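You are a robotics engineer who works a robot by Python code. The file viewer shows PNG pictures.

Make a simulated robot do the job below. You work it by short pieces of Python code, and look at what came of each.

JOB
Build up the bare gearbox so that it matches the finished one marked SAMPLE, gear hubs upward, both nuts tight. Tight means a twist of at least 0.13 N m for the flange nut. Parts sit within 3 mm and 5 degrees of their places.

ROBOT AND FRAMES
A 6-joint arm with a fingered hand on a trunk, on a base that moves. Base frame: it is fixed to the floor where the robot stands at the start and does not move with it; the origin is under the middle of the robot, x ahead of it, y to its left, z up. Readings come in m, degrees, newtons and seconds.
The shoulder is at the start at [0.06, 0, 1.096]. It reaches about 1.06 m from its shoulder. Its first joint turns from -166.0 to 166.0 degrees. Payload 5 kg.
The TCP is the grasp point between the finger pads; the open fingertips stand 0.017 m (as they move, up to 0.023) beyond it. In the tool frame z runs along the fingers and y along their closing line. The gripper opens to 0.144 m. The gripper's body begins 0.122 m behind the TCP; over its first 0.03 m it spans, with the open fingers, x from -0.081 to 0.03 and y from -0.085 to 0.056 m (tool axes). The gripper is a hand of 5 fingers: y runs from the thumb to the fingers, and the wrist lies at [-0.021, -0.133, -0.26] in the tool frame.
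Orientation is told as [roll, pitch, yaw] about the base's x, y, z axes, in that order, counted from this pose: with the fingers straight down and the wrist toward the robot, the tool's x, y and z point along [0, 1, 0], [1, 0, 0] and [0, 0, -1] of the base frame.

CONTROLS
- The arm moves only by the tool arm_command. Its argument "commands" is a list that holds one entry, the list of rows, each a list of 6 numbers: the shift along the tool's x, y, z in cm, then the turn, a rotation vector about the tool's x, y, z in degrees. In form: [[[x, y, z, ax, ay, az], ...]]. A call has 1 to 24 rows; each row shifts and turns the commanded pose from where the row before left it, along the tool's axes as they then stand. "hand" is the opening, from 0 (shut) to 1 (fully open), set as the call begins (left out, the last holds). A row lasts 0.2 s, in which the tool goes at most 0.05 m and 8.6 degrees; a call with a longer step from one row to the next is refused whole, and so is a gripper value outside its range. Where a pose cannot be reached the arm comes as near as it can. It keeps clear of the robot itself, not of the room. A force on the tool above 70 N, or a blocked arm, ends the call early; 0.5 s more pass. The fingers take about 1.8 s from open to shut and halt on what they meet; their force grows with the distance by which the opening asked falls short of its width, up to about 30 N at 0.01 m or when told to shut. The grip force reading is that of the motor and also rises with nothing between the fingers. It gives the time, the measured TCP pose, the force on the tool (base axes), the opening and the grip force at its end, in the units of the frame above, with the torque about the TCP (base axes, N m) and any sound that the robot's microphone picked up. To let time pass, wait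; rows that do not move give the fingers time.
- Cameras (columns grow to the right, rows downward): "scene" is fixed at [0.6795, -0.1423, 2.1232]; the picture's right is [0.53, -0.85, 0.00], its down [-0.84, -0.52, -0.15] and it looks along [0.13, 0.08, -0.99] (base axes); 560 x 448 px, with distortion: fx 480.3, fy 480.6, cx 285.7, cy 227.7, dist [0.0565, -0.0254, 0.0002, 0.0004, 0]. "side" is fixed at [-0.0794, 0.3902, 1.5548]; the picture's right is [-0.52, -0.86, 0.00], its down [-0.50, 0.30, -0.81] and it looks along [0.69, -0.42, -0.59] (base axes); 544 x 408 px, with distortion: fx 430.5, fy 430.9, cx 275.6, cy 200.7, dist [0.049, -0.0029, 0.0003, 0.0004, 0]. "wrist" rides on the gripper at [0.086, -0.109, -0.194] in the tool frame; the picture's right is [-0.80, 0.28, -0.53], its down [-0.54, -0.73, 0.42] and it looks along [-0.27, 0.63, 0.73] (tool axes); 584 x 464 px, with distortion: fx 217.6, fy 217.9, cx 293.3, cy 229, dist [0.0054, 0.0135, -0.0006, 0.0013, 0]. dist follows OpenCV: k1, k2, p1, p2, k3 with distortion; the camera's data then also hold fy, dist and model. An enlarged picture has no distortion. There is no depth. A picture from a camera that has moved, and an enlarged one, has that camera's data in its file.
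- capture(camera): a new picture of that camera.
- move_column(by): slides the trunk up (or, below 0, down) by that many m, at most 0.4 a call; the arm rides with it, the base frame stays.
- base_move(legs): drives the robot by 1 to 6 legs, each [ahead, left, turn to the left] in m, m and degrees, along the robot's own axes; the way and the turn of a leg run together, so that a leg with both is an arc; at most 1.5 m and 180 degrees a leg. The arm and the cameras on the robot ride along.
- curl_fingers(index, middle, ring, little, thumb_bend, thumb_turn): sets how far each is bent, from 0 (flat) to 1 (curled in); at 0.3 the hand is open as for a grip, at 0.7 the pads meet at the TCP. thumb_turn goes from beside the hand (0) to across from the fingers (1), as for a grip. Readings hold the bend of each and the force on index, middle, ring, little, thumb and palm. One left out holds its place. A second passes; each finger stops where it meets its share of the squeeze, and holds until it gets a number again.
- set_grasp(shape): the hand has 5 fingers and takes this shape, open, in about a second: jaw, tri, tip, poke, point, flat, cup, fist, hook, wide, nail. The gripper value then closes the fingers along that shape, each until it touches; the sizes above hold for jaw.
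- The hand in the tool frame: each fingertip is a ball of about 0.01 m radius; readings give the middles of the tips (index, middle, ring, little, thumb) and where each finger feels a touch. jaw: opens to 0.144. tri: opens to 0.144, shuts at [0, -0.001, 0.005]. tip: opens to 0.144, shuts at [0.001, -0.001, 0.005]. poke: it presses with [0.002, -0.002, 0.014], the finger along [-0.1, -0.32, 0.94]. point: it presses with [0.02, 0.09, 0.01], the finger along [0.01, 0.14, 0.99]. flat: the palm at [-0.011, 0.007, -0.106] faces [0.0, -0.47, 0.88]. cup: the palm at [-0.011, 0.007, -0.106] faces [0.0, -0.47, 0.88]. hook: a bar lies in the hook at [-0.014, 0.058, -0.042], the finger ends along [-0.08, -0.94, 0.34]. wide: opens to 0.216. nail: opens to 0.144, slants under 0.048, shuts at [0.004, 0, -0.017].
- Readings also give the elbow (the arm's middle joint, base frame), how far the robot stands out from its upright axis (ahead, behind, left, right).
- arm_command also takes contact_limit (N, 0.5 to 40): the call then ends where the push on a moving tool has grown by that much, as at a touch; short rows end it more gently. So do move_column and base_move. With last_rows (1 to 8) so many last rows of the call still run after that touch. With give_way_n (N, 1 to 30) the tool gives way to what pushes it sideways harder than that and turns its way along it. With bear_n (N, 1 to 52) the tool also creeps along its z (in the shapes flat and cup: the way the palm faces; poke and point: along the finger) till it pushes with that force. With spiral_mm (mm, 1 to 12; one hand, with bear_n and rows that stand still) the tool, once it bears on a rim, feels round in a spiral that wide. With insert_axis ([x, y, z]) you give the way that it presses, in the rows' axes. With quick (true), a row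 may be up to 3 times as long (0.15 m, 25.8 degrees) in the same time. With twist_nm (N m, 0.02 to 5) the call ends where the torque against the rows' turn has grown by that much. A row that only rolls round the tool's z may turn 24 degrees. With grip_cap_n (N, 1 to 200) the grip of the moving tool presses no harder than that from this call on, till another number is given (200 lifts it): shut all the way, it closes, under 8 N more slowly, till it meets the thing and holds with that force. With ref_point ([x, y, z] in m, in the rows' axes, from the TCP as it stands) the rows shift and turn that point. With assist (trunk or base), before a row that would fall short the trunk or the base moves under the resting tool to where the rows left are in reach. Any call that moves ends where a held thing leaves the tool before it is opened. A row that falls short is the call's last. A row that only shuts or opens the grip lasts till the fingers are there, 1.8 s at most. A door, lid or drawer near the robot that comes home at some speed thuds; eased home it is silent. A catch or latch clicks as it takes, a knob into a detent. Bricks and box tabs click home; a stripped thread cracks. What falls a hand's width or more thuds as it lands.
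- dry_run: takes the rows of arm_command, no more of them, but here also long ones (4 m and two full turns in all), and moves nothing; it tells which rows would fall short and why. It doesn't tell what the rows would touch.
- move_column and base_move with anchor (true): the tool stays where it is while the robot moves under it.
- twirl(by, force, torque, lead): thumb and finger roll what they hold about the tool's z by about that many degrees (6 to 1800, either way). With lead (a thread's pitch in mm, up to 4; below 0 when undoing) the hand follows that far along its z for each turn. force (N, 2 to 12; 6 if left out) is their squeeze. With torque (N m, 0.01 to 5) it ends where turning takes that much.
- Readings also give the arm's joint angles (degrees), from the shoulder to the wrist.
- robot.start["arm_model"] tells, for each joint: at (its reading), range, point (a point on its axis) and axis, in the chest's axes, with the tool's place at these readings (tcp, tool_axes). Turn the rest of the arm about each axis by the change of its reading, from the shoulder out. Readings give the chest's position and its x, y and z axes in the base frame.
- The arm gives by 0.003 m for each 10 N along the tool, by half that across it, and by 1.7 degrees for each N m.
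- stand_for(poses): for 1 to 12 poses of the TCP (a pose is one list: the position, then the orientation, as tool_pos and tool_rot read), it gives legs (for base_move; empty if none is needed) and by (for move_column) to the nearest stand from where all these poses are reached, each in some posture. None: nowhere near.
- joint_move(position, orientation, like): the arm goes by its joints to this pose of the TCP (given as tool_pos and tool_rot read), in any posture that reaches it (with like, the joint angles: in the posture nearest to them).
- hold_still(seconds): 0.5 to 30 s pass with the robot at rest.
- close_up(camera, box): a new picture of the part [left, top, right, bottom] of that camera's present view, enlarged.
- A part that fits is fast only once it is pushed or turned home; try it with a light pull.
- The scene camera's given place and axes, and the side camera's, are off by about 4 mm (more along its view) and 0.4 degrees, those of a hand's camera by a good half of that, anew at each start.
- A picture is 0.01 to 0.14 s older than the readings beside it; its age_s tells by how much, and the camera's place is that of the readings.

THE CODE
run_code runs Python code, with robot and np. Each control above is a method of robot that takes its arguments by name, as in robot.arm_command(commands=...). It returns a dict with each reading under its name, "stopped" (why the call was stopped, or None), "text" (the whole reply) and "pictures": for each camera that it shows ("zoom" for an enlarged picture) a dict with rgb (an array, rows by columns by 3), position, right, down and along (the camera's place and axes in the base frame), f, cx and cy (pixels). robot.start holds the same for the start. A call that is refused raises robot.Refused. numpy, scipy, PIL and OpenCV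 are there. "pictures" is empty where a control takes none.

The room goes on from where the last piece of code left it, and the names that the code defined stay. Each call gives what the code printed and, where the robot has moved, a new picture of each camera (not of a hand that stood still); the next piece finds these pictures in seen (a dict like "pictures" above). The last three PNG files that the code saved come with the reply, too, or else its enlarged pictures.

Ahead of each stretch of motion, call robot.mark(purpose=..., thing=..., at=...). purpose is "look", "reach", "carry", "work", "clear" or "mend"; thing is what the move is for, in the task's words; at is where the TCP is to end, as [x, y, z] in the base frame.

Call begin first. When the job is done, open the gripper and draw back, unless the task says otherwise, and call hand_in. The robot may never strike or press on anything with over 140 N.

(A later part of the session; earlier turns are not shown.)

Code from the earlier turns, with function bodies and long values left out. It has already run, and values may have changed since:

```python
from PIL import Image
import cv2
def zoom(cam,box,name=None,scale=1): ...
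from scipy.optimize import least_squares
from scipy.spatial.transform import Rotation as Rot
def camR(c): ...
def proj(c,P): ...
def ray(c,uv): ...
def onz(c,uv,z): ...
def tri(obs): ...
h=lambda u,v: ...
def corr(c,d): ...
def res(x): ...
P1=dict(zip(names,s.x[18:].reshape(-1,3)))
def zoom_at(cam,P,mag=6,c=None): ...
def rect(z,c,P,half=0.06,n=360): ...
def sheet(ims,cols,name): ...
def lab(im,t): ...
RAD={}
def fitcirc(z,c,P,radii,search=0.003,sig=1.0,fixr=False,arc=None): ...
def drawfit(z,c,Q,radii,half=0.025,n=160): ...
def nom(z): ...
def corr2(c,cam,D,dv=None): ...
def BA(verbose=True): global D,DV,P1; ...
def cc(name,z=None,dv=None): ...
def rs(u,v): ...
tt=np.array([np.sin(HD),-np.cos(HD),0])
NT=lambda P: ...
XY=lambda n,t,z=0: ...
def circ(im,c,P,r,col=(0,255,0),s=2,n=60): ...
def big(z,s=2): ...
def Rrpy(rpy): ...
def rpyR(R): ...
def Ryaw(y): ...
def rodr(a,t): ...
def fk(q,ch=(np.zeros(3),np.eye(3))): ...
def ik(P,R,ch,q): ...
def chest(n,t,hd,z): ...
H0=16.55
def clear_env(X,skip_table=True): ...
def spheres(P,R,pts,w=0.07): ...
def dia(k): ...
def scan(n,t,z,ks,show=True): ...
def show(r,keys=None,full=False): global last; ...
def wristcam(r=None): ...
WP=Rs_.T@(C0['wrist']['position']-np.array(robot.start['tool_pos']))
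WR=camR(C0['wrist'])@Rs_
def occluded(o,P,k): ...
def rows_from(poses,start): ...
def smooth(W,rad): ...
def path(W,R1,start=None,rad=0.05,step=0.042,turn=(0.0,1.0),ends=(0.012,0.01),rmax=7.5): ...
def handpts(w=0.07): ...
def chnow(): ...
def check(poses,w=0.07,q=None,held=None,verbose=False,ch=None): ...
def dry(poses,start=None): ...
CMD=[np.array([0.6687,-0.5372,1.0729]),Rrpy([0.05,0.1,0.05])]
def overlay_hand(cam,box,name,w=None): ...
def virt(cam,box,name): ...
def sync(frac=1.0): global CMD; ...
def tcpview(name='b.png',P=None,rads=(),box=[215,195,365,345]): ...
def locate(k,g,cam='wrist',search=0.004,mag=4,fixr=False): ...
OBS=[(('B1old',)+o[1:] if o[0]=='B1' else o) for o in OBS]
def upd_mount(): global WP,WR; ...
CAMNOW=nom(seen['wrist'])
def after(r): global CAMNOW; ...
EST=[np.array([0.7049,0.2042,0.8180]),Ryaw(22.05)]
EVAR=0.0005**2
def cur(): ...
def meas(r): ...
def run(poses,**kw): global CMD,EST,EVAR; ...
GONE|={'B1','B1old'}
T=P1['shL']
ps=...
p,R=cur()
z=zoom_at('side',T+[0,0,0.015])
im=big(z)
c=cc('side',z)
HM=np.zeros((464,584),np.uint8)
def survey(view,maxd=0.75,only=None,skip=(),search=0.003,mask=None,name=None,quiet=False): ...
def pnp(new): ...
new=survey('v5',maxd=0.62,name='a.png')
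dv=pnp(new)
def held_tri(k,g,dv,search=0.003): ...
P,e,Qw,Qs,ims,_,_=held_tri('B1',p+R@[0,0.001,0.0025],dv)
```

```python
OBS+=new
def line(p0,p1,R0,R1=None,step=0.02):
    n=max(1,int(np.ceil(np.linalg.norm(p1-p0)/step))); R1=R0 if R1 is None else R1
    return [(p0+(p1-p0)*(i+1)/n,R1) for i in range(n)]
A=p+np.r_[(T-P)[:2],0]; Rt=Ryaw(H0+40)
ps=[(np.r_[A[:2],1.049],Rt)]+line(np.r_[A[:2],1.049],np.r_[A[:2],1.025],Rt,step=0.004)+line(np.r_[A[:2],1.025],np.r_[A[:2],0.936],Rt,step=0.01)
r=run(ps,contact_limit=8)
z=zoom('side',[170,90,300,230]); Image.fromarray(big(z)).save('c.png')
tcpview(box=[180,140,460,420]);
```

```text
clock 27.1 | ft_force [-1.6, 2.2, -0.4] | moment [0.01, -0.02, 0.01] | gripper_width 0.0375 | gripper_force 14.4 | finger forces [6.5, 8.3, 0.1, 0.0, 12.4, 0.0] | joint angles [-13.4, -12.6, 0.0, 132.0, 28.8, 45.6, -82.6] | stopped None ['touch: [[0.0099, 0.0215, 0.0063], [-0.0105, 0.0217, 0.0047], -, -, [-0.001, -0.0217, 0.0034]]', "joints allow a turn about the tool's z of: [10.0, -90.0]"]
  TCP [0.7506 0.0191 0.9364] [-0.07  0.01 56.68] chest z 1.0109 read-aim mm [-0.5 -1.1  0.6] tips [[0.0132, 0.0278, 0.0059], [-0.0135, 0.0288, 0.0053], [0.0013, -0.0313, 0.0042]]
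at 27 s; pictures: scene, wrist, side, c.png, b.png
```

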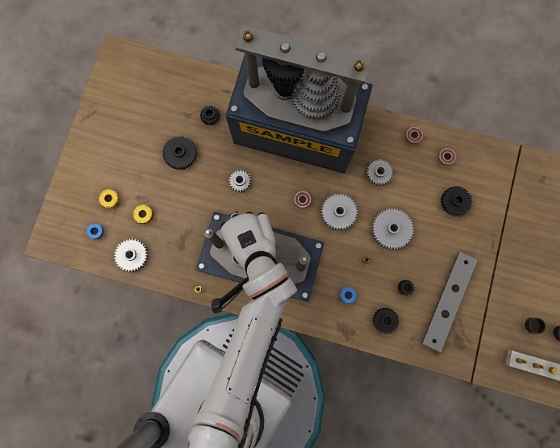

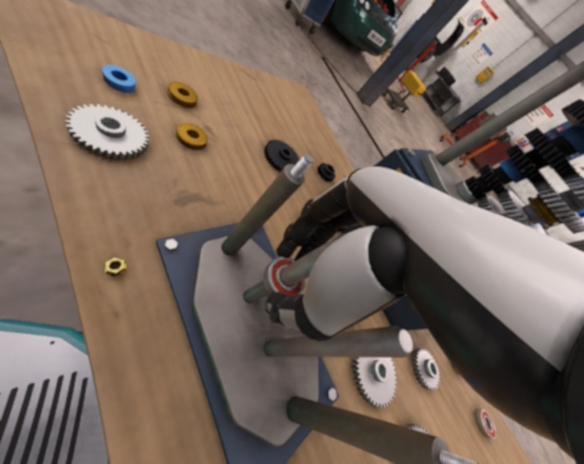

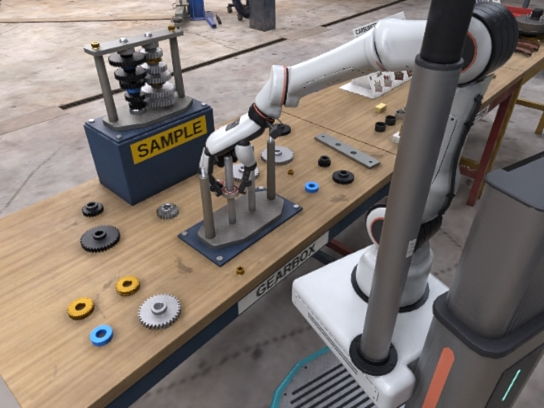

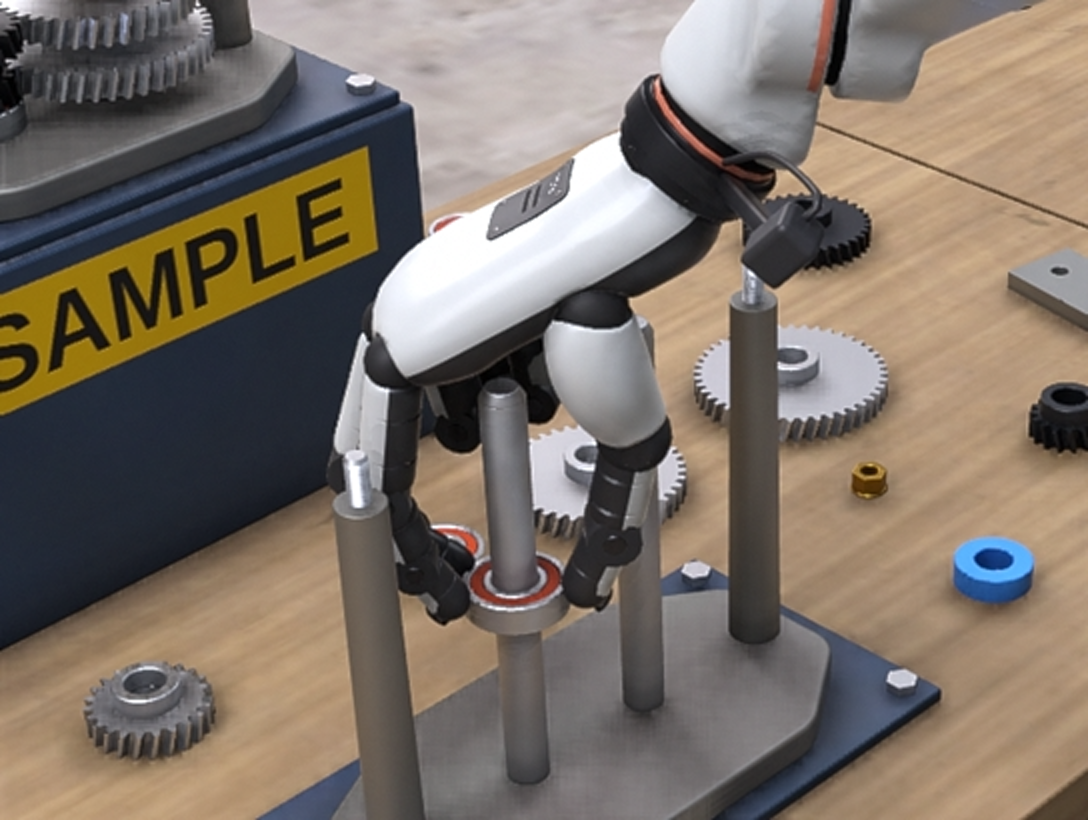

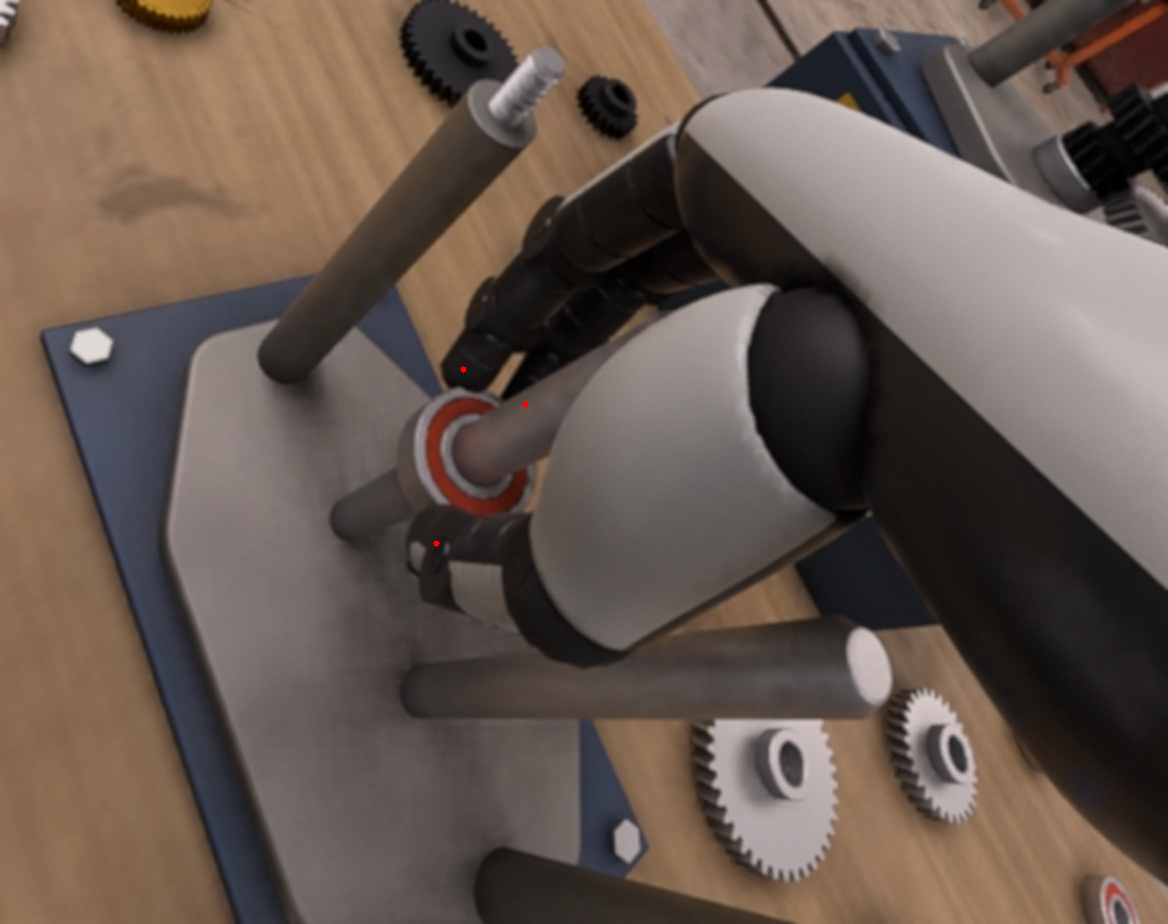

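```python
def handpts(w=0.07):
    L=[]
    def seg(a,b,r,n=4):
        for s in np.linspace(0,1,n): L.append([*(np.array(a)*(1-s)+np.array(b)*s),r])
    y=w/2+0.01
    for x,e in((0.0125,0),(-0.012,0.01)):
        seg([x,y,0.006],[x,y*0.6+0.036+e,-0.04],0.011); seg([x,y*0.6+0.036+e,-0.04],[x,0.045,-0.105],0.013)
    for x in(-0.037,-0.06): seg([x+0.004,-0.01,-0.08],[x,-0.008,-0.058],0.011,3); seg([x,-0.008,-0.058],[x,0.02,-0.05],0.012,3); seg([x,0.02,-0.05],[x-0.005,0.036,-0.105],0.012)
    seg([0,-y,0.006],[0.005,-y*0.5-0.033,-0.06],0.012); seg([0.008,-y*0.4-0.03,-0.08],[0.012,-0.035,-0.12],0.021)
    for x in(0.012,-0.025,-0.063): seg([x,0.03,-0.12],[x,-0.055,-0.165],0.019)
    L.append([-0.021,-0.075,-0.182,0.04]); seg([-0.021,-0.095,-0.21],[-0.021,-0.133,-0.26],0.048)
    seg([0.03,-0.1,-0.2],[0.09,-0.112,-0.2],0.018,4)
    return np.array(L)
def spheres(P,R,pts,w=0.07):
    Hh=handpts(w); X=np.c_[Hh[:,:3]@R.T+P,Hh[:,3]]
    if pts is None: return X
    A=[np.r_[pts[2]*(1-s)+pts[4]*s,0.055-0.008*s] for s in np.linspace(0,1,14)]+[np.r_[pts[1]*(1-s)+pts[2]*s,0.065] for s in np.linspace(0,1,6)]
    return np.vstack([X,A])
def parts_gap(X,skip):
    g=1
    for k in P1:
        if k in GONE or k in skip or k[0] not in 'BKSYUN': continue
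        dr=np.hypot(X[:,0]-P1[k][0],X[:,1]-P1[k][1])-(dia(k) if k[0]!='N' else 0.021)/2; dz=X[:,2]-P1[k][2]
        g=min(g,(np.where((dr>0)&(dz>0),np.hypot(dr,dz),np.maximum(dr,dz))-X[:,3]).min())
    return g
def yawscan(k,yaws,ch=None,z=0.819):
    ch=ch or chnow(); sh=ch[0]+ch[1]@[0.06,0,0]; P=np.r_[P1[k][:2],z]; az=np.degrees(np.arctan2(*(P-sh)[1::-1])); s=''
    for yw in yaws:
        rel=yw-az
        q,e,pp=ik(P,Ryaw(yw),ch,[-az,20,0,100,np.sign(rel)*30,40,-rel*1.5])
        X=spheres(P,Ryaw(yw),pp,dia(k)+0.018); c=clear_env(X)
        s+='\n   yaw %4d: '%yw+('out of reach' if e>0.002 else 'elbow %3d w %3d q5 %4d q7 %4d gearbox %3d sample %3d parts %3d'%(q[3],q[5],q[4],q[6],c['gb']*1000,c['sample']*1000,1000*parts_gap(X,[k])))
    print(k,'az',round(az),s)
yawscan('B2',[-40,-25,-10,5,20,35,50,65,80])
yawscan('S5',[-20,0,15,30,45])
yawscan('S4',[-40,-20,0,15,30,45,60])
yawscan('K2',[0,10,20,30,40])
```

```text
B2 az 14 
   yaw  -40: elbow 105 w  52 q5  -64 q7   86 gearbox  33 sample  53 parts   1
   yaw  -25: elbow 110 w  38 q5  -63 q7   80 gearbox  21 sample  43 parts  12
   yaw  -10: elbow 113 w  24 q5  -58 q7   67 gearbox  13 sample  37 parts  25
   yaw    5: elbow 114 w  13 q5  -33 q7   33 gearbox  14 sample  30 parts  30
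   yaw   20: elbow 113 w  13 q5   26 q7  -40 gearbox  12 sample  25 parts  30
   yaw   35: elbow 110 w  25 q5   44 q7  -78 gearbox  12 sample  26 parts  35
   yaw   50: elbow 105 w  38 q5   42 q7  -96 gearbox  11 sample  31 parts  27
   yaw   65: elbow  98 w  52 q5   35 q7 -110 gearbox  14 sample  24 parts  17
   yaw   80: elbow  90 w  65 q5   27 q7 -122 gearbox  24 sample  21 parts   8
S5 az -9 
   yaw  -20: elbow 104 w  17 q5  -31 q7   31 gearbox  97 sample 142 parts  19
   yaw    0: elbow 102 w  18 q5   24 q7  -44 gearbox 103 sample 167 parts  18
   yaw   15: elbow  98 w  30 q5   37 q7  -75 gearbox 108 sample 147 parts  31
   yaw   30: elbow  92 w  44 q5   35 q7  -94 gearbox 131 sample 129 parts  38
   yaw   45: elbow  85 w  58 q5   30 q7 -108 gearbox 164 sample 116 parts  33
S4 az 4 
   yaw  -40: elbow 107 w  43 q5  -63 q7   81 gearbox  38 sample  75 parts  25
   yaw  -20: elbow 112 w  24 q5  -57 q7   66 gearbox  15 sample  53 parts  39
   yaw    0: elbow 113 w  11 q5  -13 q7    9 gearbox  20 sample  30 parts  35
   yaw   15: elbow 111 w  17 q5   35 q7  -55 gearbox  33 sample  24 parts  43
   yaw   30: elbow 107 w  30 q5   43 q7  -84 gearbox  17 sample  14 parts  51
   yaw   45: elbow 101 w  43 q5   39 q7 -100 gearbox  22 sample  19 parts  47
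   yaw   60: elbow  94 w  57 q5   32 q7 -114 gearbox  52 sample  30 parts  28
K2 az 38 
   yaw    0: elbow  53 w  55 q5  -48 q7   46 gearbox  57 sample  -2 parts  29
   yaw   10: elbow  57 w  46 q5  -40 q7   36 gearbox  58 sample   0 parts  31
   yaw   20: elbow  60 w  39 q5  -30 q7   22 gearbox  59 sample   0 parts  35
   yaw   30: elbow  60 w  36 q5  -17 q7    3 gearbox  59 sample  -7 parts  40
   yaw   40: elbow  59 w  36 q5   -3 q7  -17 gearbox  58 sample -12 parts  47
at 27 s; pictures: none, as the robot has not moved
```

```python
def overlay_arm(cam,box,name):
    z=zoom(cam,box); c=cc(cam,z); im=big(z); P,R=cur()
    _,_,pp,_=fk(np.array(last['joint angles']),chnow())
    X=spheres(P,R,pp,last['gripper_width'])
    for x in X[X[:,3]>0.017]:
        u=proj(c,x[:3])[0]*2+.5; rr=x[3]*c['f']*2/((x[:3]-c['position'])@c['along'])
        cv2.circle(im,(int(u[0]),int(u[1])),int(rr),(0,255,0),1)
    Image.fromarray(im).save(name)
overlay_arm('side',[180,0,450,200],'a.png'); overlay_arm('scene',[150,200,350,400],'b.png')
yawscan('B2',[68,72,76])
```

```text
B2 az 14 
   yaw   68: elbow  97 w  55 q5   34 q7 -113 gearbox  13 sample  23 parts  15
   yaw   72: elbow  95 w  58 q5   31 q7 -116 gearbox  14 sample  22 parts  13
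   yaw   76: elbow  93 w  62 q5   29 q7 -119 gearbox  18 sample  21 parts  10
at 27 s; pictures: a.png, b.png
```

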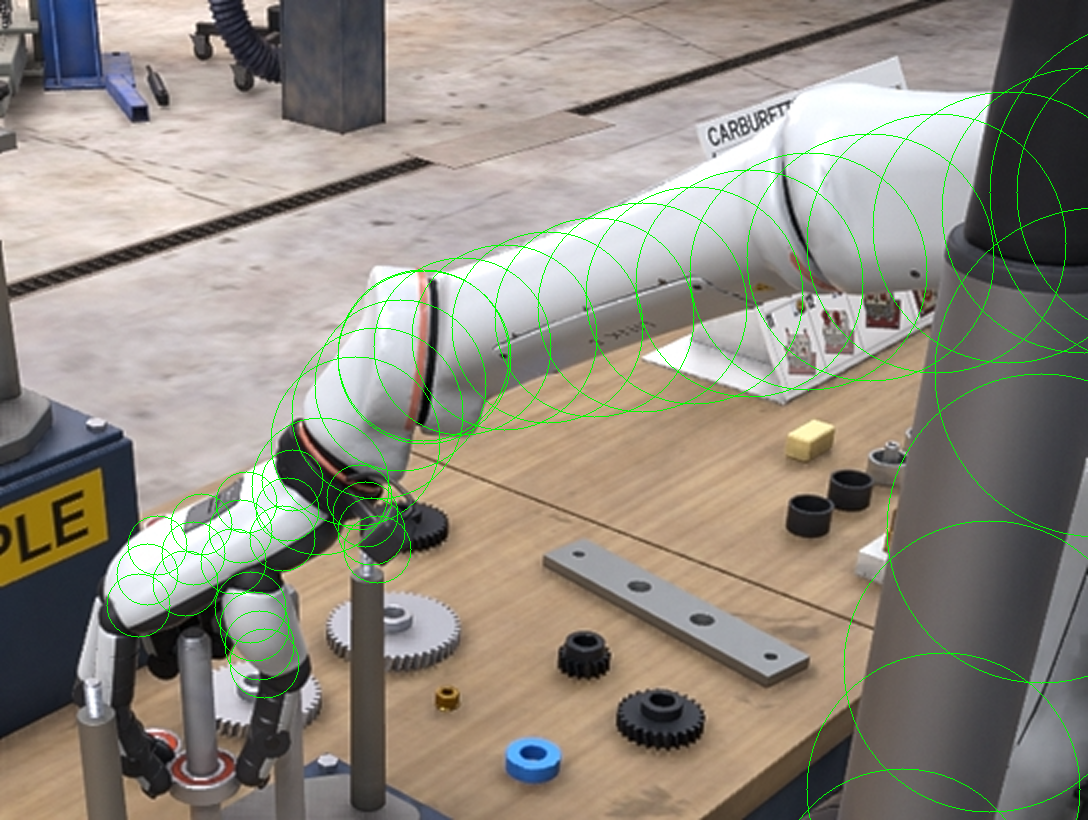

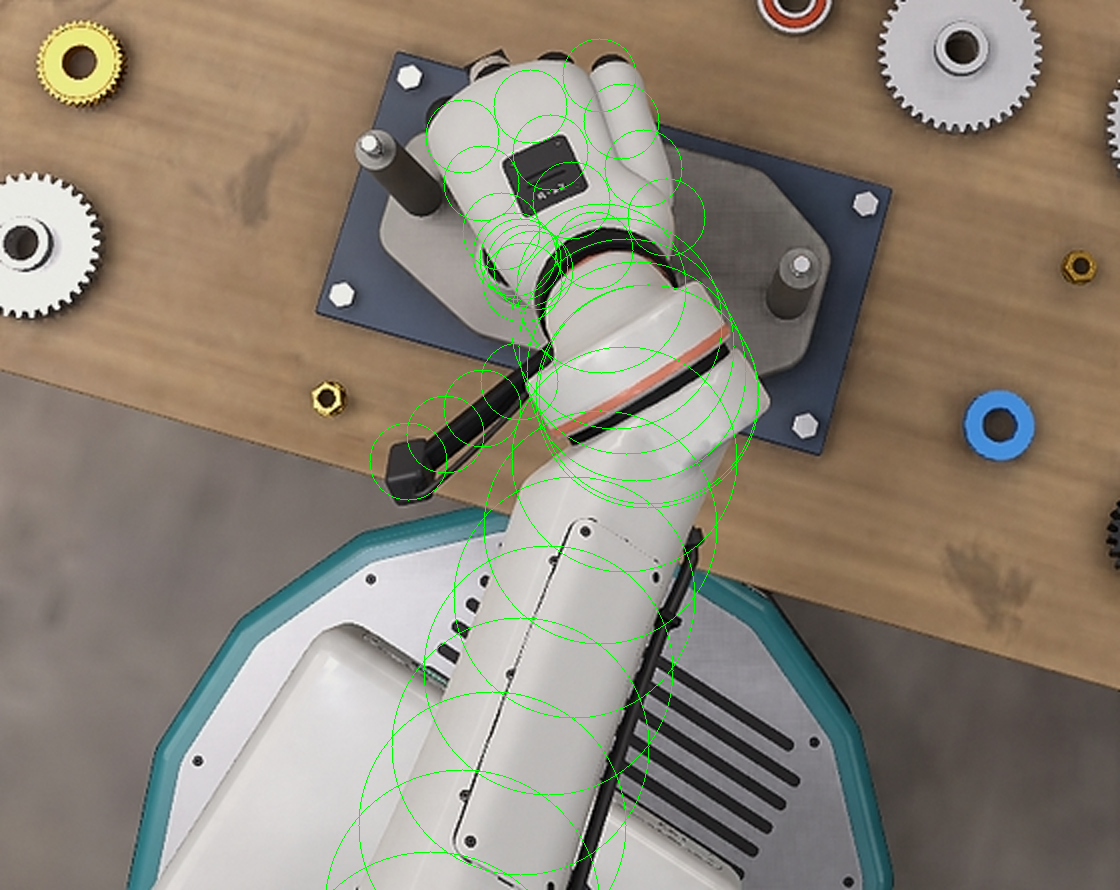

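```python
def spheres(P,R,pts,w=0.07):
    Hh=handpts(w); X=np.c_[Hh[:,:3]@R.T+P,Hh[:,3]]
    if pts is None: return X
    A=[np.r_[pts[2]*(1-s)+pts[4]*s,0.055 if s<0.4 or s>0.95 else 0.042] for s in np.linspace(0,1,14)]+[np.r_[pts[1]*(1-s)+pts[2]*s,0.065] for s in np.linspace(0,1,6)]
    return np.vstack([X,A])
yawscan('B2',[48,52,56,60])
p,R=cur(); B=P1['B2']
ps=[(p,R)]*2+path([np.r_[p[:2],1.09],np.r_[B[:2],1.09],np.r_[B[:2],0.838]],Ryaw(56),rad=[0.04,0.07],ends=(0.01,0.006))
check(ps[6:],w=0.063); print(len(ps)); dry(ps)
```

```text
B2 az 14 
   yaw   48: elbow 106 w  36 q5   42 q7  -94 gearbox  11 sample  30 parts  28
   yaw   52: elbow 104 w  40 q5   41 q7  -98 gearbox  11 sample  30 parts  25
   yaw   56: elbow 102 w  44 q5   39 q7 -102 gearbox  13 sample  28 parts  23
   yaw   60: elbow 101 w  47 q5   38 q7 -106 gearbox  16 sample  26 parts  20
rows 12 ikerr 0.0 elbow 87..111 wrist>=46 dq<=23 gap gearbox 23 (row 11) sample 28
18
every row is in reach
fingertips at the last pose, as now bent (base frame): [[0.964, 0.0, 0.833], [0.986, -0.014, 0.834], [0.985, -0.055, 0.932], [0.999, -0.067, 0.939], [0.941, -0.056, 0.835]]
at 27 s; pictures: scene, wrist, side
```

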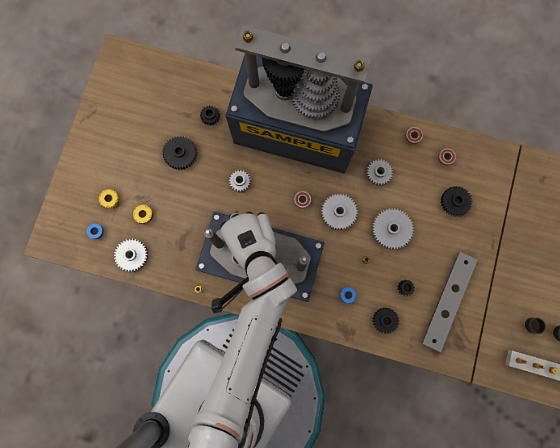

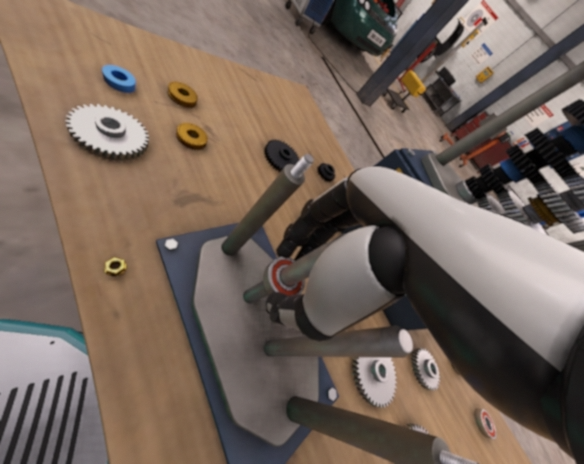

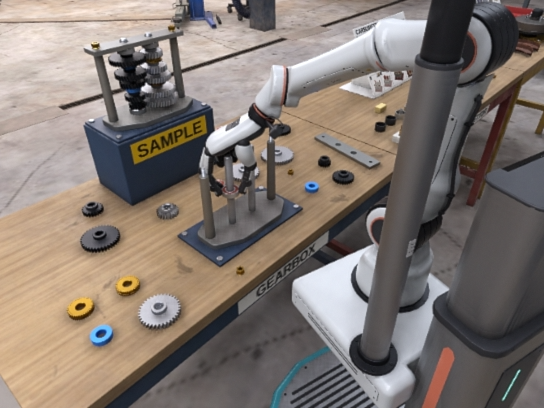

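```python
WOPEN=0.1415
def op(w): return float(np.clip(w/WOPEN,0,1))
def release(thing,w,top=1.068,still=2):
    p,R=cur(); robot.mark(purpose='clear',thing=thing,at=[float(p[0]),float(p[1]),top])
    return run([(p,R)]*still+path([np.r_[p[:2],top]],R,ends=(0.01,0.03)),hand=op(w))
def reach(k,thing,yaw,via=(),w=None,zc=1.078,rad=0.07,zpre=None,turn=(0.0,0.75),go=True):
    p,R=cur(); B=P1[k]; w=w or dia(k)+0.017
    zpre=zpre or 0.838
    W=list(via) if len(via) else [np.r_[p[:2]+(B-p)[:2]*0.25,zc],np.r_[B[:2],zc]]
    ps=path(W+[np.r_[B[:2],zpre]],Ryaw(yaw),rad=rad,ends=(0.02,0.006),turn=turn,rmax=6)
    check(ps,w=w)
    if not go: return ps
    robot.mark(purpose='reach',thing=thing,at=[float(B[0]),float(B[1]),0.819])
    return run(ps,hand=op(w))
def look_part(k,name='b.png'):
    B=P1[k]; Q,rr,sc,im,z,c=locate(k,B,search=0.004); Rc=camR(CAMNOW).T@WR; pc=np.array(CAMNOW['position'])-Rc@WP
    print('  part',k,'seen at',Q.round(4),'off map',((Q-B)[:2]*1000).round(1),'radii',np.round(rr,4),'score',round(sc,1),'| in tool (cam)',(Rc.T@(Q-pc)*1000).round(1),'(est)',(cur()[1].T@(B-cur()[0])*1000).round(1))
    tcpview(name,P=Q,rads=RAD[k]); return Q
release('bearing',0.0625)
z=zoom_at('side',np.r_[T[:2],0.85]); Image.fromarray(big(z)).save('c.png')
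reach('B2','bearing',60)
Q=look_part('B2')
```

```text
clock 30.1 | ft_force [-1.1, 0.7, 0.9] | moment [0.0, 0.01, -0.02] | gripper_width 0.0626 | gripper_force 0.1 | finger forces [0.0, 0.1, 0.0, 0.0, 0.1, 0.1] | joint angles [-13.5, -18.4, 0.0, 118.0, 12.3, 64.8, -72.6] | stopped None ["joints allow a turn about the tool's z of: [180.0, -80.0]"]
  TCP [0.7505 0.0198 1.0684] [-0.2  -0.06 56.79] chest z 1.0109 read-aim mm [-0.2  1.   0.5] tips [[0.013, 0.0422, 0.0063], [-0.0115, 0.0408, 0.0062], [0.0002, -0.0443, 0.0043]]
rows 12 ikerr 0.0 elbow 87..114 wrist>=50 dq<=7 gap gearbox 21 (row 11) sample 26
clock 33.6 | ft_force [0.2, -0.1, -0.2] | moment [0.02, -0.04, 0.03] | gripper_width 0.0626 | gripper_force 0.0 | finger forces [0.0, 0.1, 0.0, 0.0, 0.0, 0.0] | joint angles [-2.5, 26.0, 0.0, 100.4, 35.3, 49.6, -103.7] | stopped None ["joints allow a turn about the tool's z of: [30.0, -70.0]"]
  TCP [ 0.9593 -0.0322  0.8384] [ 0.05  0.1  59.85] chest z 1.0102 read-aim mm [ 1.5 -1.8  0.5] tips [[0.013, 0.0422, 0.0063], [-0.0115, 0.0408, 0.0062], [0.0017, -0.0442, 0.0045]]
  part B2 seen at [ 0.9586 -0.031   0.8157] off map [ 0.6 -0.4] radii [0.0138 0.0197] score 7.0 | in tool (cam) [ 1.7  0.6 22.8] (est) [ 1.9  0.8 22.7]
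at 34 s; pictures: scene, wrist, side, c.png, b.png
```

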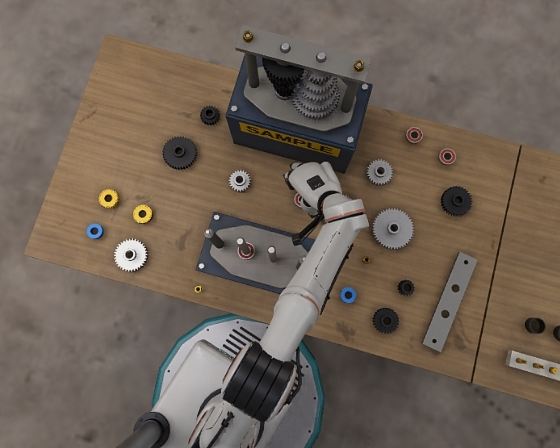

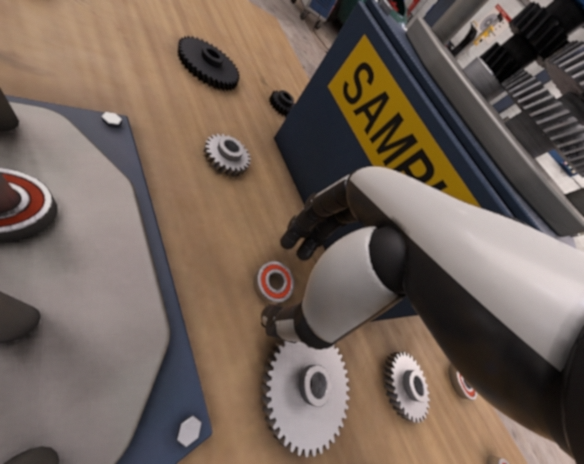

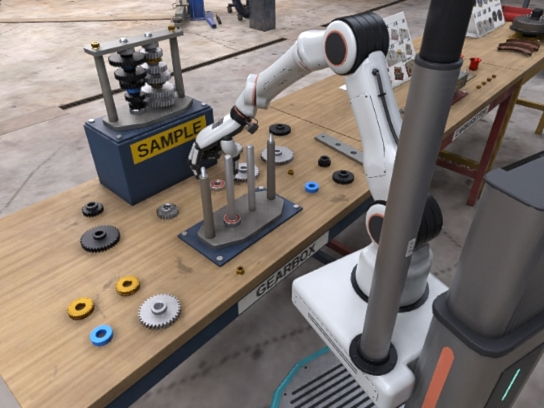

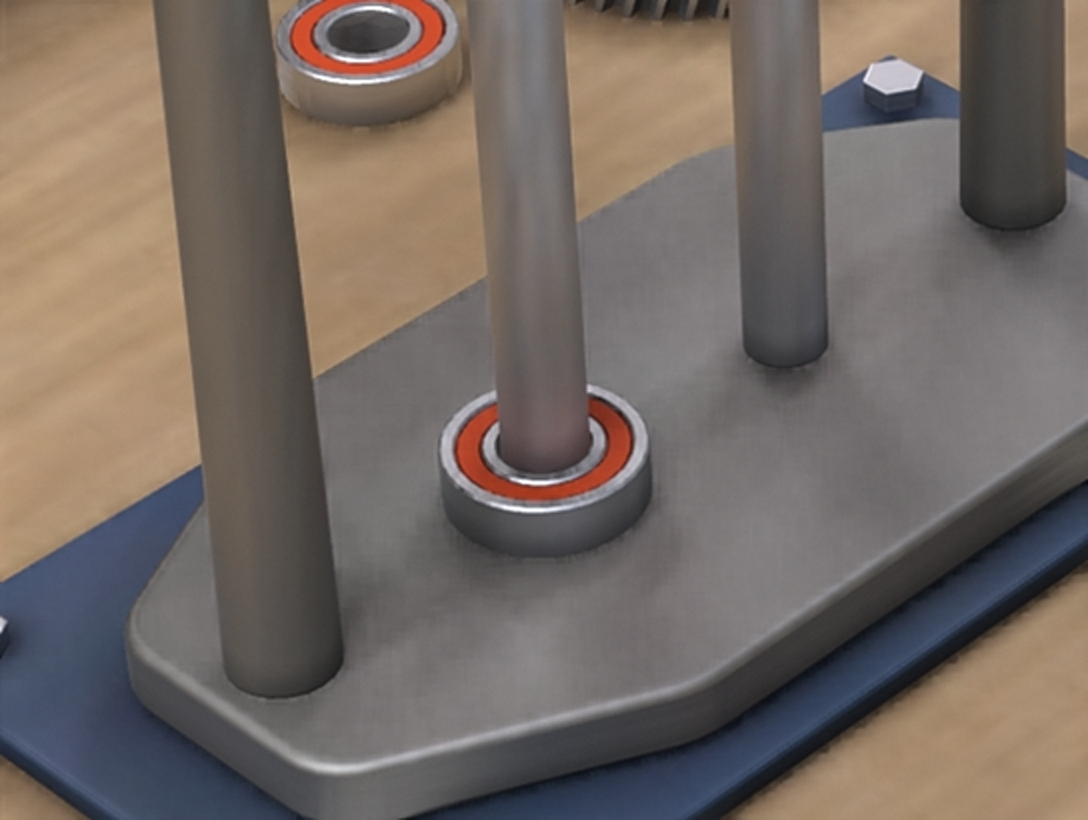

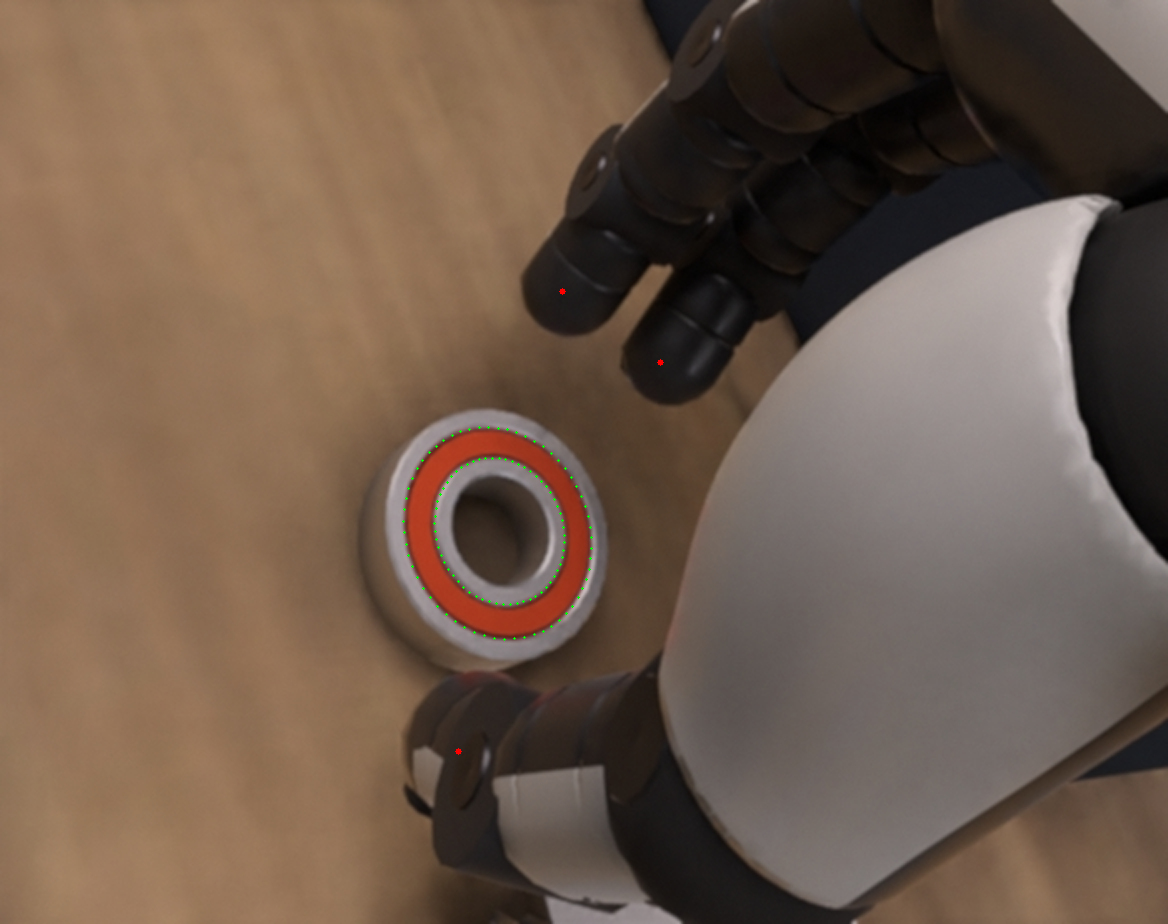

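```python
ZG=0.8187
def grasp(k,Q=None,squeeze=0.016,zg=None,off=(0,0.0008),w=None):
    p,R=cur(); R=Ryaw(rpyR(R)[2]); B=P1[k]; zg=zg or ZG
    if Q is None: G=B.copy()
    else:
        Rc=camR(CAMNOW).T@WR; pc=np.array(CAMNOW['position'])-Rc@WP
        G=0.5*B+0.5*(Q+(p-pc))
    G=G-R@[off[0],off[1],0]; G[2]=zg
    d=p[2]-zg
    run([(np.r_[G[:2],zg+d*f],R) for f in(0.62,0.25,0.06,0)])
    p,R=cur()
    r=run([(p,R)]*3,hand=op((w or dia(k))-squeeze)); GONE.add(k); return r
TOP={}  # height of the held part's fitted face in the tool frame
def carry(k,thing,sh,psi=40,via=None,zc=1.08,rad=0.05,turn=(0.3,0.95),go=True,zend=0.936):
    p,R=cur(); T=P1[sh]; TOP[k]=p[2]-P1[k][2]; Rt=Ryaw(H0+psi); A=T-Rt@[-0.0008,0.0008,0]
    W=via if via is not None else [np.r_[p[:2],zc]]
    ps=path(list(W)+[np.r_[A[:2],zc],np.r_[A[:2],1.056]],Rt,rad=rad,turn=turn,ends=(0.008,0.006),rmax=5)
    check(ps[:-3],w=dia(k),held=dia(k))
    if not go: return ps
    robot.mark(purpose='carry',thing=thing,at=[float(T[0]),float(T[1]),zend])
    return run(ps)
NV=[5]
def aim(k,sh,name='b.png'):
    NV[0]+=1; p,R=cur(); T=P1[sh]
    new=survey('v%d'%NV[0],maxd=0.55,quiet=True); dv=pnp(new)
    P,e,Qw,Qs,ims,rw,rs_=held_tri(k,p+R@[-0.0005,0.0005,TOP[k]],dv)
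    print('  bore vs shaft mm',((P-T)*1000).round(1),'ray gap',round(e[0]*2000,2),'wrist',((Qw-T)*1000).round(1),'side',((Qs-T)*1000).round(1),'in tool',(R.T@(P-p)*1000).round(1),'radii',np.round(rw,4),np.round(rs_,4))
    z=zoom_at('side',T+[0,0,0.018]); im=big(z); c=cc('side',z); circ(im,c,T,0.007)
    for r_ in RAD[k]: circ(im,c,np.r_[T[:2],P[2]],r_,(255,0,255))
    if k[0] in 'KS': circ(im,c,np.r_[T[:2],P[2]-0.0102],dia(k)/2,(255,0,255))
    im[:300,:300]=ims[0]; im[:300,-300:]=ims[1]; Image.fromarray(im).save(name)
    return P,new
grasp('B2',Q)
carry('B2','bearing','shR')
P,new=aim('B2','shR')
```

```text
clock 34.8 | ft_force [0.6, -0.2, -0.4] | moment [0.01, 0.0, 0.02] | gripper_width 0.0626 | gripper_force 0.0 | finger forces [0.0, 0.0, 0.0, 0.0, 0.1, 0.0] | joint angles [-2.6, 27.5, 0.0, 101.3, 37.9, 47.7, -105.9] | stopped None ["joints allow a turn about the tool's z of: [30.0, -70.0]"]
  TCP [ 0.9576 -0.0313  0.8184] [ 0.07  0.07 59.82] chest z 1.0102 read-aim mm [-0.1  0.2 -0.6] tips [[0.013, 0.0422, 0.0063], [-0.0115, 0.0408, 0.0062], [0.0017, -0.0442, 0.0045]]
clock 36.5 | ft_force [-0.5, -0.6, 0.6] | moment [0.01, -0.01, 0.03] | gripper_width 0.0385 | gripper_force 17.5 | finger forces [7.3, 8.1, 0.0, 0.0, 13.8, 0.0] | joint angles [-2.6, 27.5, 0.0, 101.4, 38.0, 47.6, -106.0] | stopped None ['mean force: [-0.06, 0.15, 0.0]', 'touch: [[0.0081, 0.0215, 0.0045], [-0.0094, 0.0204, 0.0061], -, -, [0.0006, -0.0236, 0.0039]]', "joints allow a turn about the tool's z of: [30.0, -70.0]"]
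  TCP [ 0.9577 -0.0313  0.8182] [ 0.07  0.09 59.81] chest z 1.0102 read-aim mm [ 0.1  0.2 -0.4] tips [[0.0122, 0.0268, 0.0046], [-0.0117, 0.0277, 0.0058], [-0.0003, -0.0312, 0.0045]]
rows 10 ikerr 0.0 elbow 85..106 wrist>=49 dq<=8 gap gearbox 20 (row 0) sample 27
clock 40.3 | ft_force [0.6, 0.0, -1.1] | moment [0.0, 0.02, -0.01] | gripper_width 0.0379 | gripper_force 23.6 | finger forces [10.9, 13.1, 0.1, 0.0, 21.3, 0.0] | joint angles [-1.1, -16.2, 0.0, 117.9, 15.2, 70.7, -87.8] | stopped None ['touch: [[0.0079, 0.0216, 0.005], [-0.0089, 0.0206, 0.0053], -, -, [-0.0003, -0.0232, 0.0037]]', "joints allow a turn about the tool's z of: [210.0, -70.0]"]
  TCP [ 0.7721 -0.0526  1.0559] [-0.12  0.06 56.55] chest z 1.0102 read-aim mm [-0.5 -0.3 -0.1] tips [[0.0125, 0.0265, 0.0046], [-0.0124, 0.028, 0.0045], [-0.0013, -0.0301, 0.0039]]
  pnp n=8 [-0.   0.2  0.3] [ 0.   -0.   -0.02] res [0.3 0.5 0.7 0.3 0.3 0.3 0.2 0.4]
  bore vs shaft mm [-1.  -0.6 23.4] ray gap 0.05 wrist [-0.8 -0.5 23.1] side [-0.4 -0.9 23.1] in tool [-0.4  0.3  2.1] radii [0.0138 0.0196] [0.0137 0.0194]
at 40 s; pictures: scene, wrist, side, b.png
```

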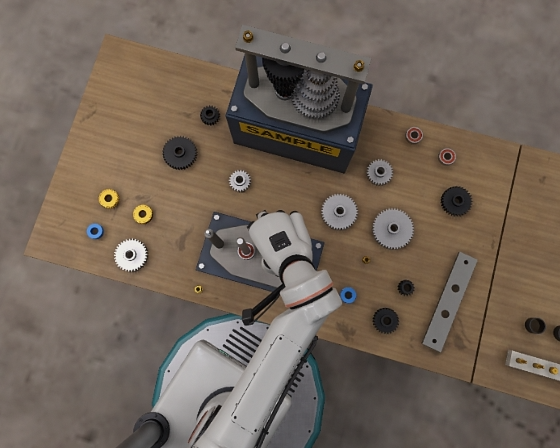

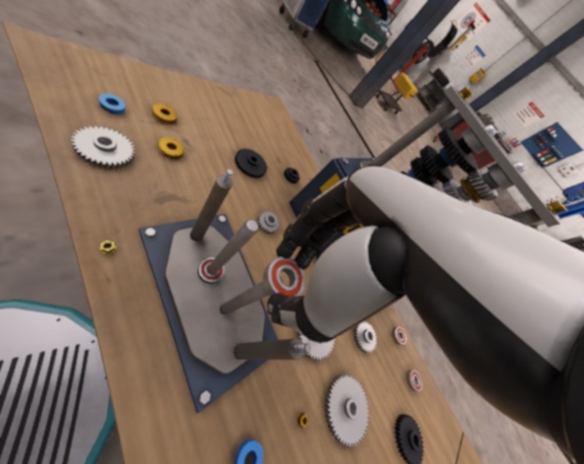

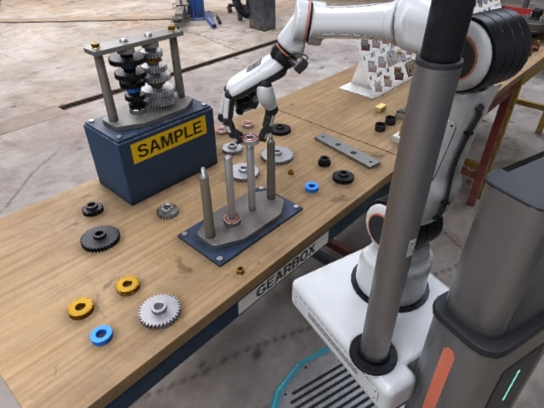

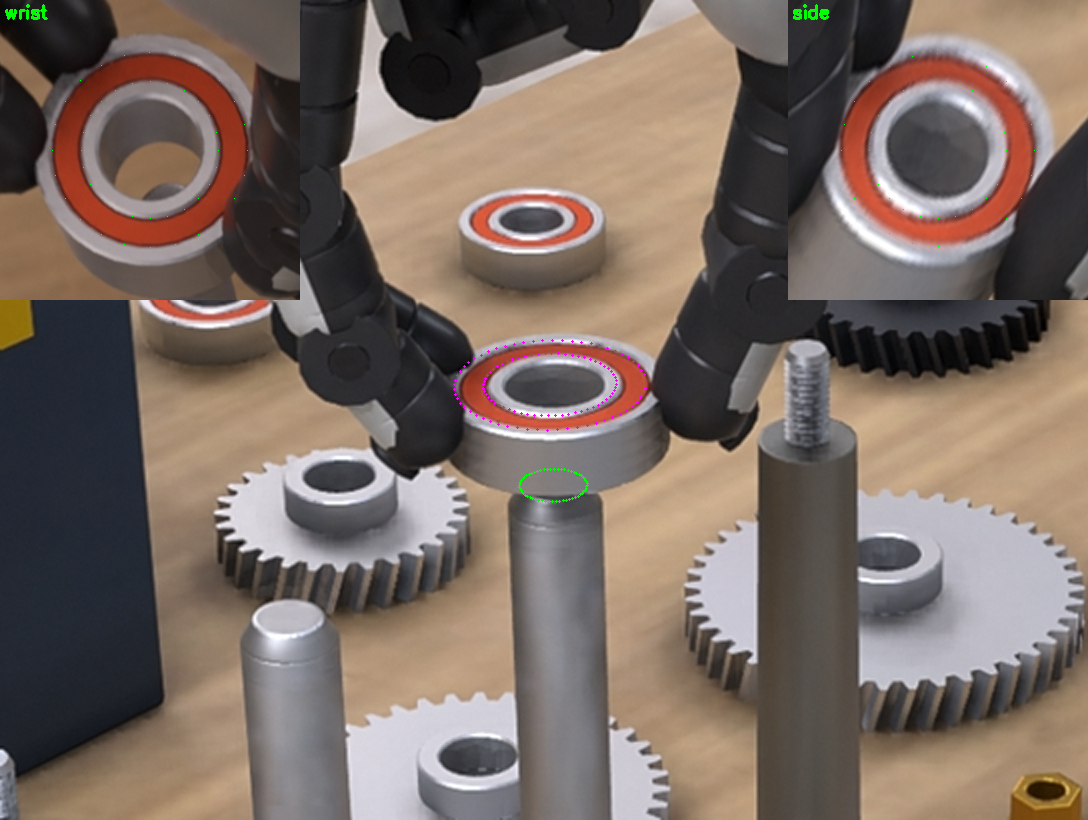

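```python
def insert(P,sh,zend=0.936,limit=8,psi=40):
    p,R=cur(); T=P1[sh]; A=p+np.r_[(T-P)[:2],0]; Rt=Ryaw(H0+psi)
    z1=min(p[2]-0.002,1.050); z2=max(1.025,zend)
    ps=[(np.r_[A[:2],z1],Rt)]+line(np.r_[A[:2],z1],np.r_[A[:2],z2],Rt,step=0.0045)
    if zend<z2: ps+=line(np.r_[A[:2],z2],np.r_[A[:2],zend],Rt,step=0.01)
    return run(ps,contact_limit=limit)
def stackview(z0,name='c.png',mag=5):
    z=zoom_at('side',np.r_[(P1['shL'][:2]+P1['shR'][:2])/2,z0],mag=mag); Image.fromarray(big(z)).save(name); return z
r=insert(P,'shR')
if r['stopped'] is None:
    release('bearing',0.0625); stackview(0.85)
    reach('S5','largest silver gear',32,w=0.131)
    Q=look_part('S5')
```

```text
clock 45.7 | ft_force [-0.2, 0.8, -1.3] | moment [0.03, 0.01, -0.01] | gripper_width 0.0374 | gripper_force 21.9 | finger forces [9.3, 10.7, 0.0, 0.0, 18.6, 0.1] | joint angles [-1.2, -10.5, 0.0, 130.3, 29.2, 53.6, -96.6] | stopped None ['touch: [[0.0091, 0.0207, 0.0054], [-0.0099, 0.0205, 0.0057], -, -, [-0.0002, -0.0221, 0.004]]', "joints allow a turn about the tool's z of: [20.0, -80.0]"]
  TCP [ 0.7724 -0.0519  0.9357] [-0.09  0.07 56.55] chest z 1.0102 read-aim mm [-1.1  0.2 -0.4] tips [[0.0125, 0.0265, 0.0046], [-0.013, 0.0277, 0.0065], [-0.0013, -0.0301, 0.0039]]
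clock 48.6 | ft_force [0.3, 0.8, -0.2] | moment [-0.01, -0.01, 0.01] | gripper_width 0.0638 | gripper_force 0.1 | finger forces [0.0, 0.0, 0.0, 0.1, 0.0, 0.0] | joint angles [-1.0, -16.4, 0.0, 116.6, 14.5, 72.2, -87.5] | stopped None ["joints allow a turn about the tool's z of: [190.0, -70.0]"]
  TCP [ 0.7724 -0.0522  1.0673] [-0.15 -0.1  56.56] chest z 1.0102 read-aim mm [-0.1 -0.4 -1. ] tips [[0.0133, 0.0427, 0.0066], [-0.0132, 0.0432, 0.0053], [0.0003, -0.0427, 0.0046]]
rows 15 ikerr 0.0 elbow 76..114 wrist>=48 dq<=7 gap gearbox 32 (row 1) sample 114
clock 52.7 | ft_force [-0.3, 0.3, 0.2] | moment [-0.02, -0.04, 0.01] | gripper_width 0.1322 | gripper_force 0.1 | finger forces [0.0, 0.1, 0.0, 0.0, 0.0, 0.0] | joint angles [19.0, 31.8, 0.0, 91.4, 32.7, 47.8, -94.1] | stopped None ["joints allow a turn about the tool's z of: [30.0, -70.0]"]
  TCP [ 1.0212 -0.2842  0.838 ] [ 0.18  0.22 31.92] chest z 1.0105 read-aim mm [-0.2  0.5 -0. ] tips [[0.0118, 0.0756, 0.0065], [-0.0116, 0.0757, 0.0048], [0.0, -0.0777, 0.0049]]
  part S5 seen at [ 1.0224 -0.2847  0.8268] off map [1.1 0. ] radii [0.0105 0.0162] score 5.4 | in tool (cam) [-1.  -0.2 11.3] (est) [-0.5 -0.1 11.2]
at 53 s; pictures: scene, wrist, side, c.png, b.png
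```

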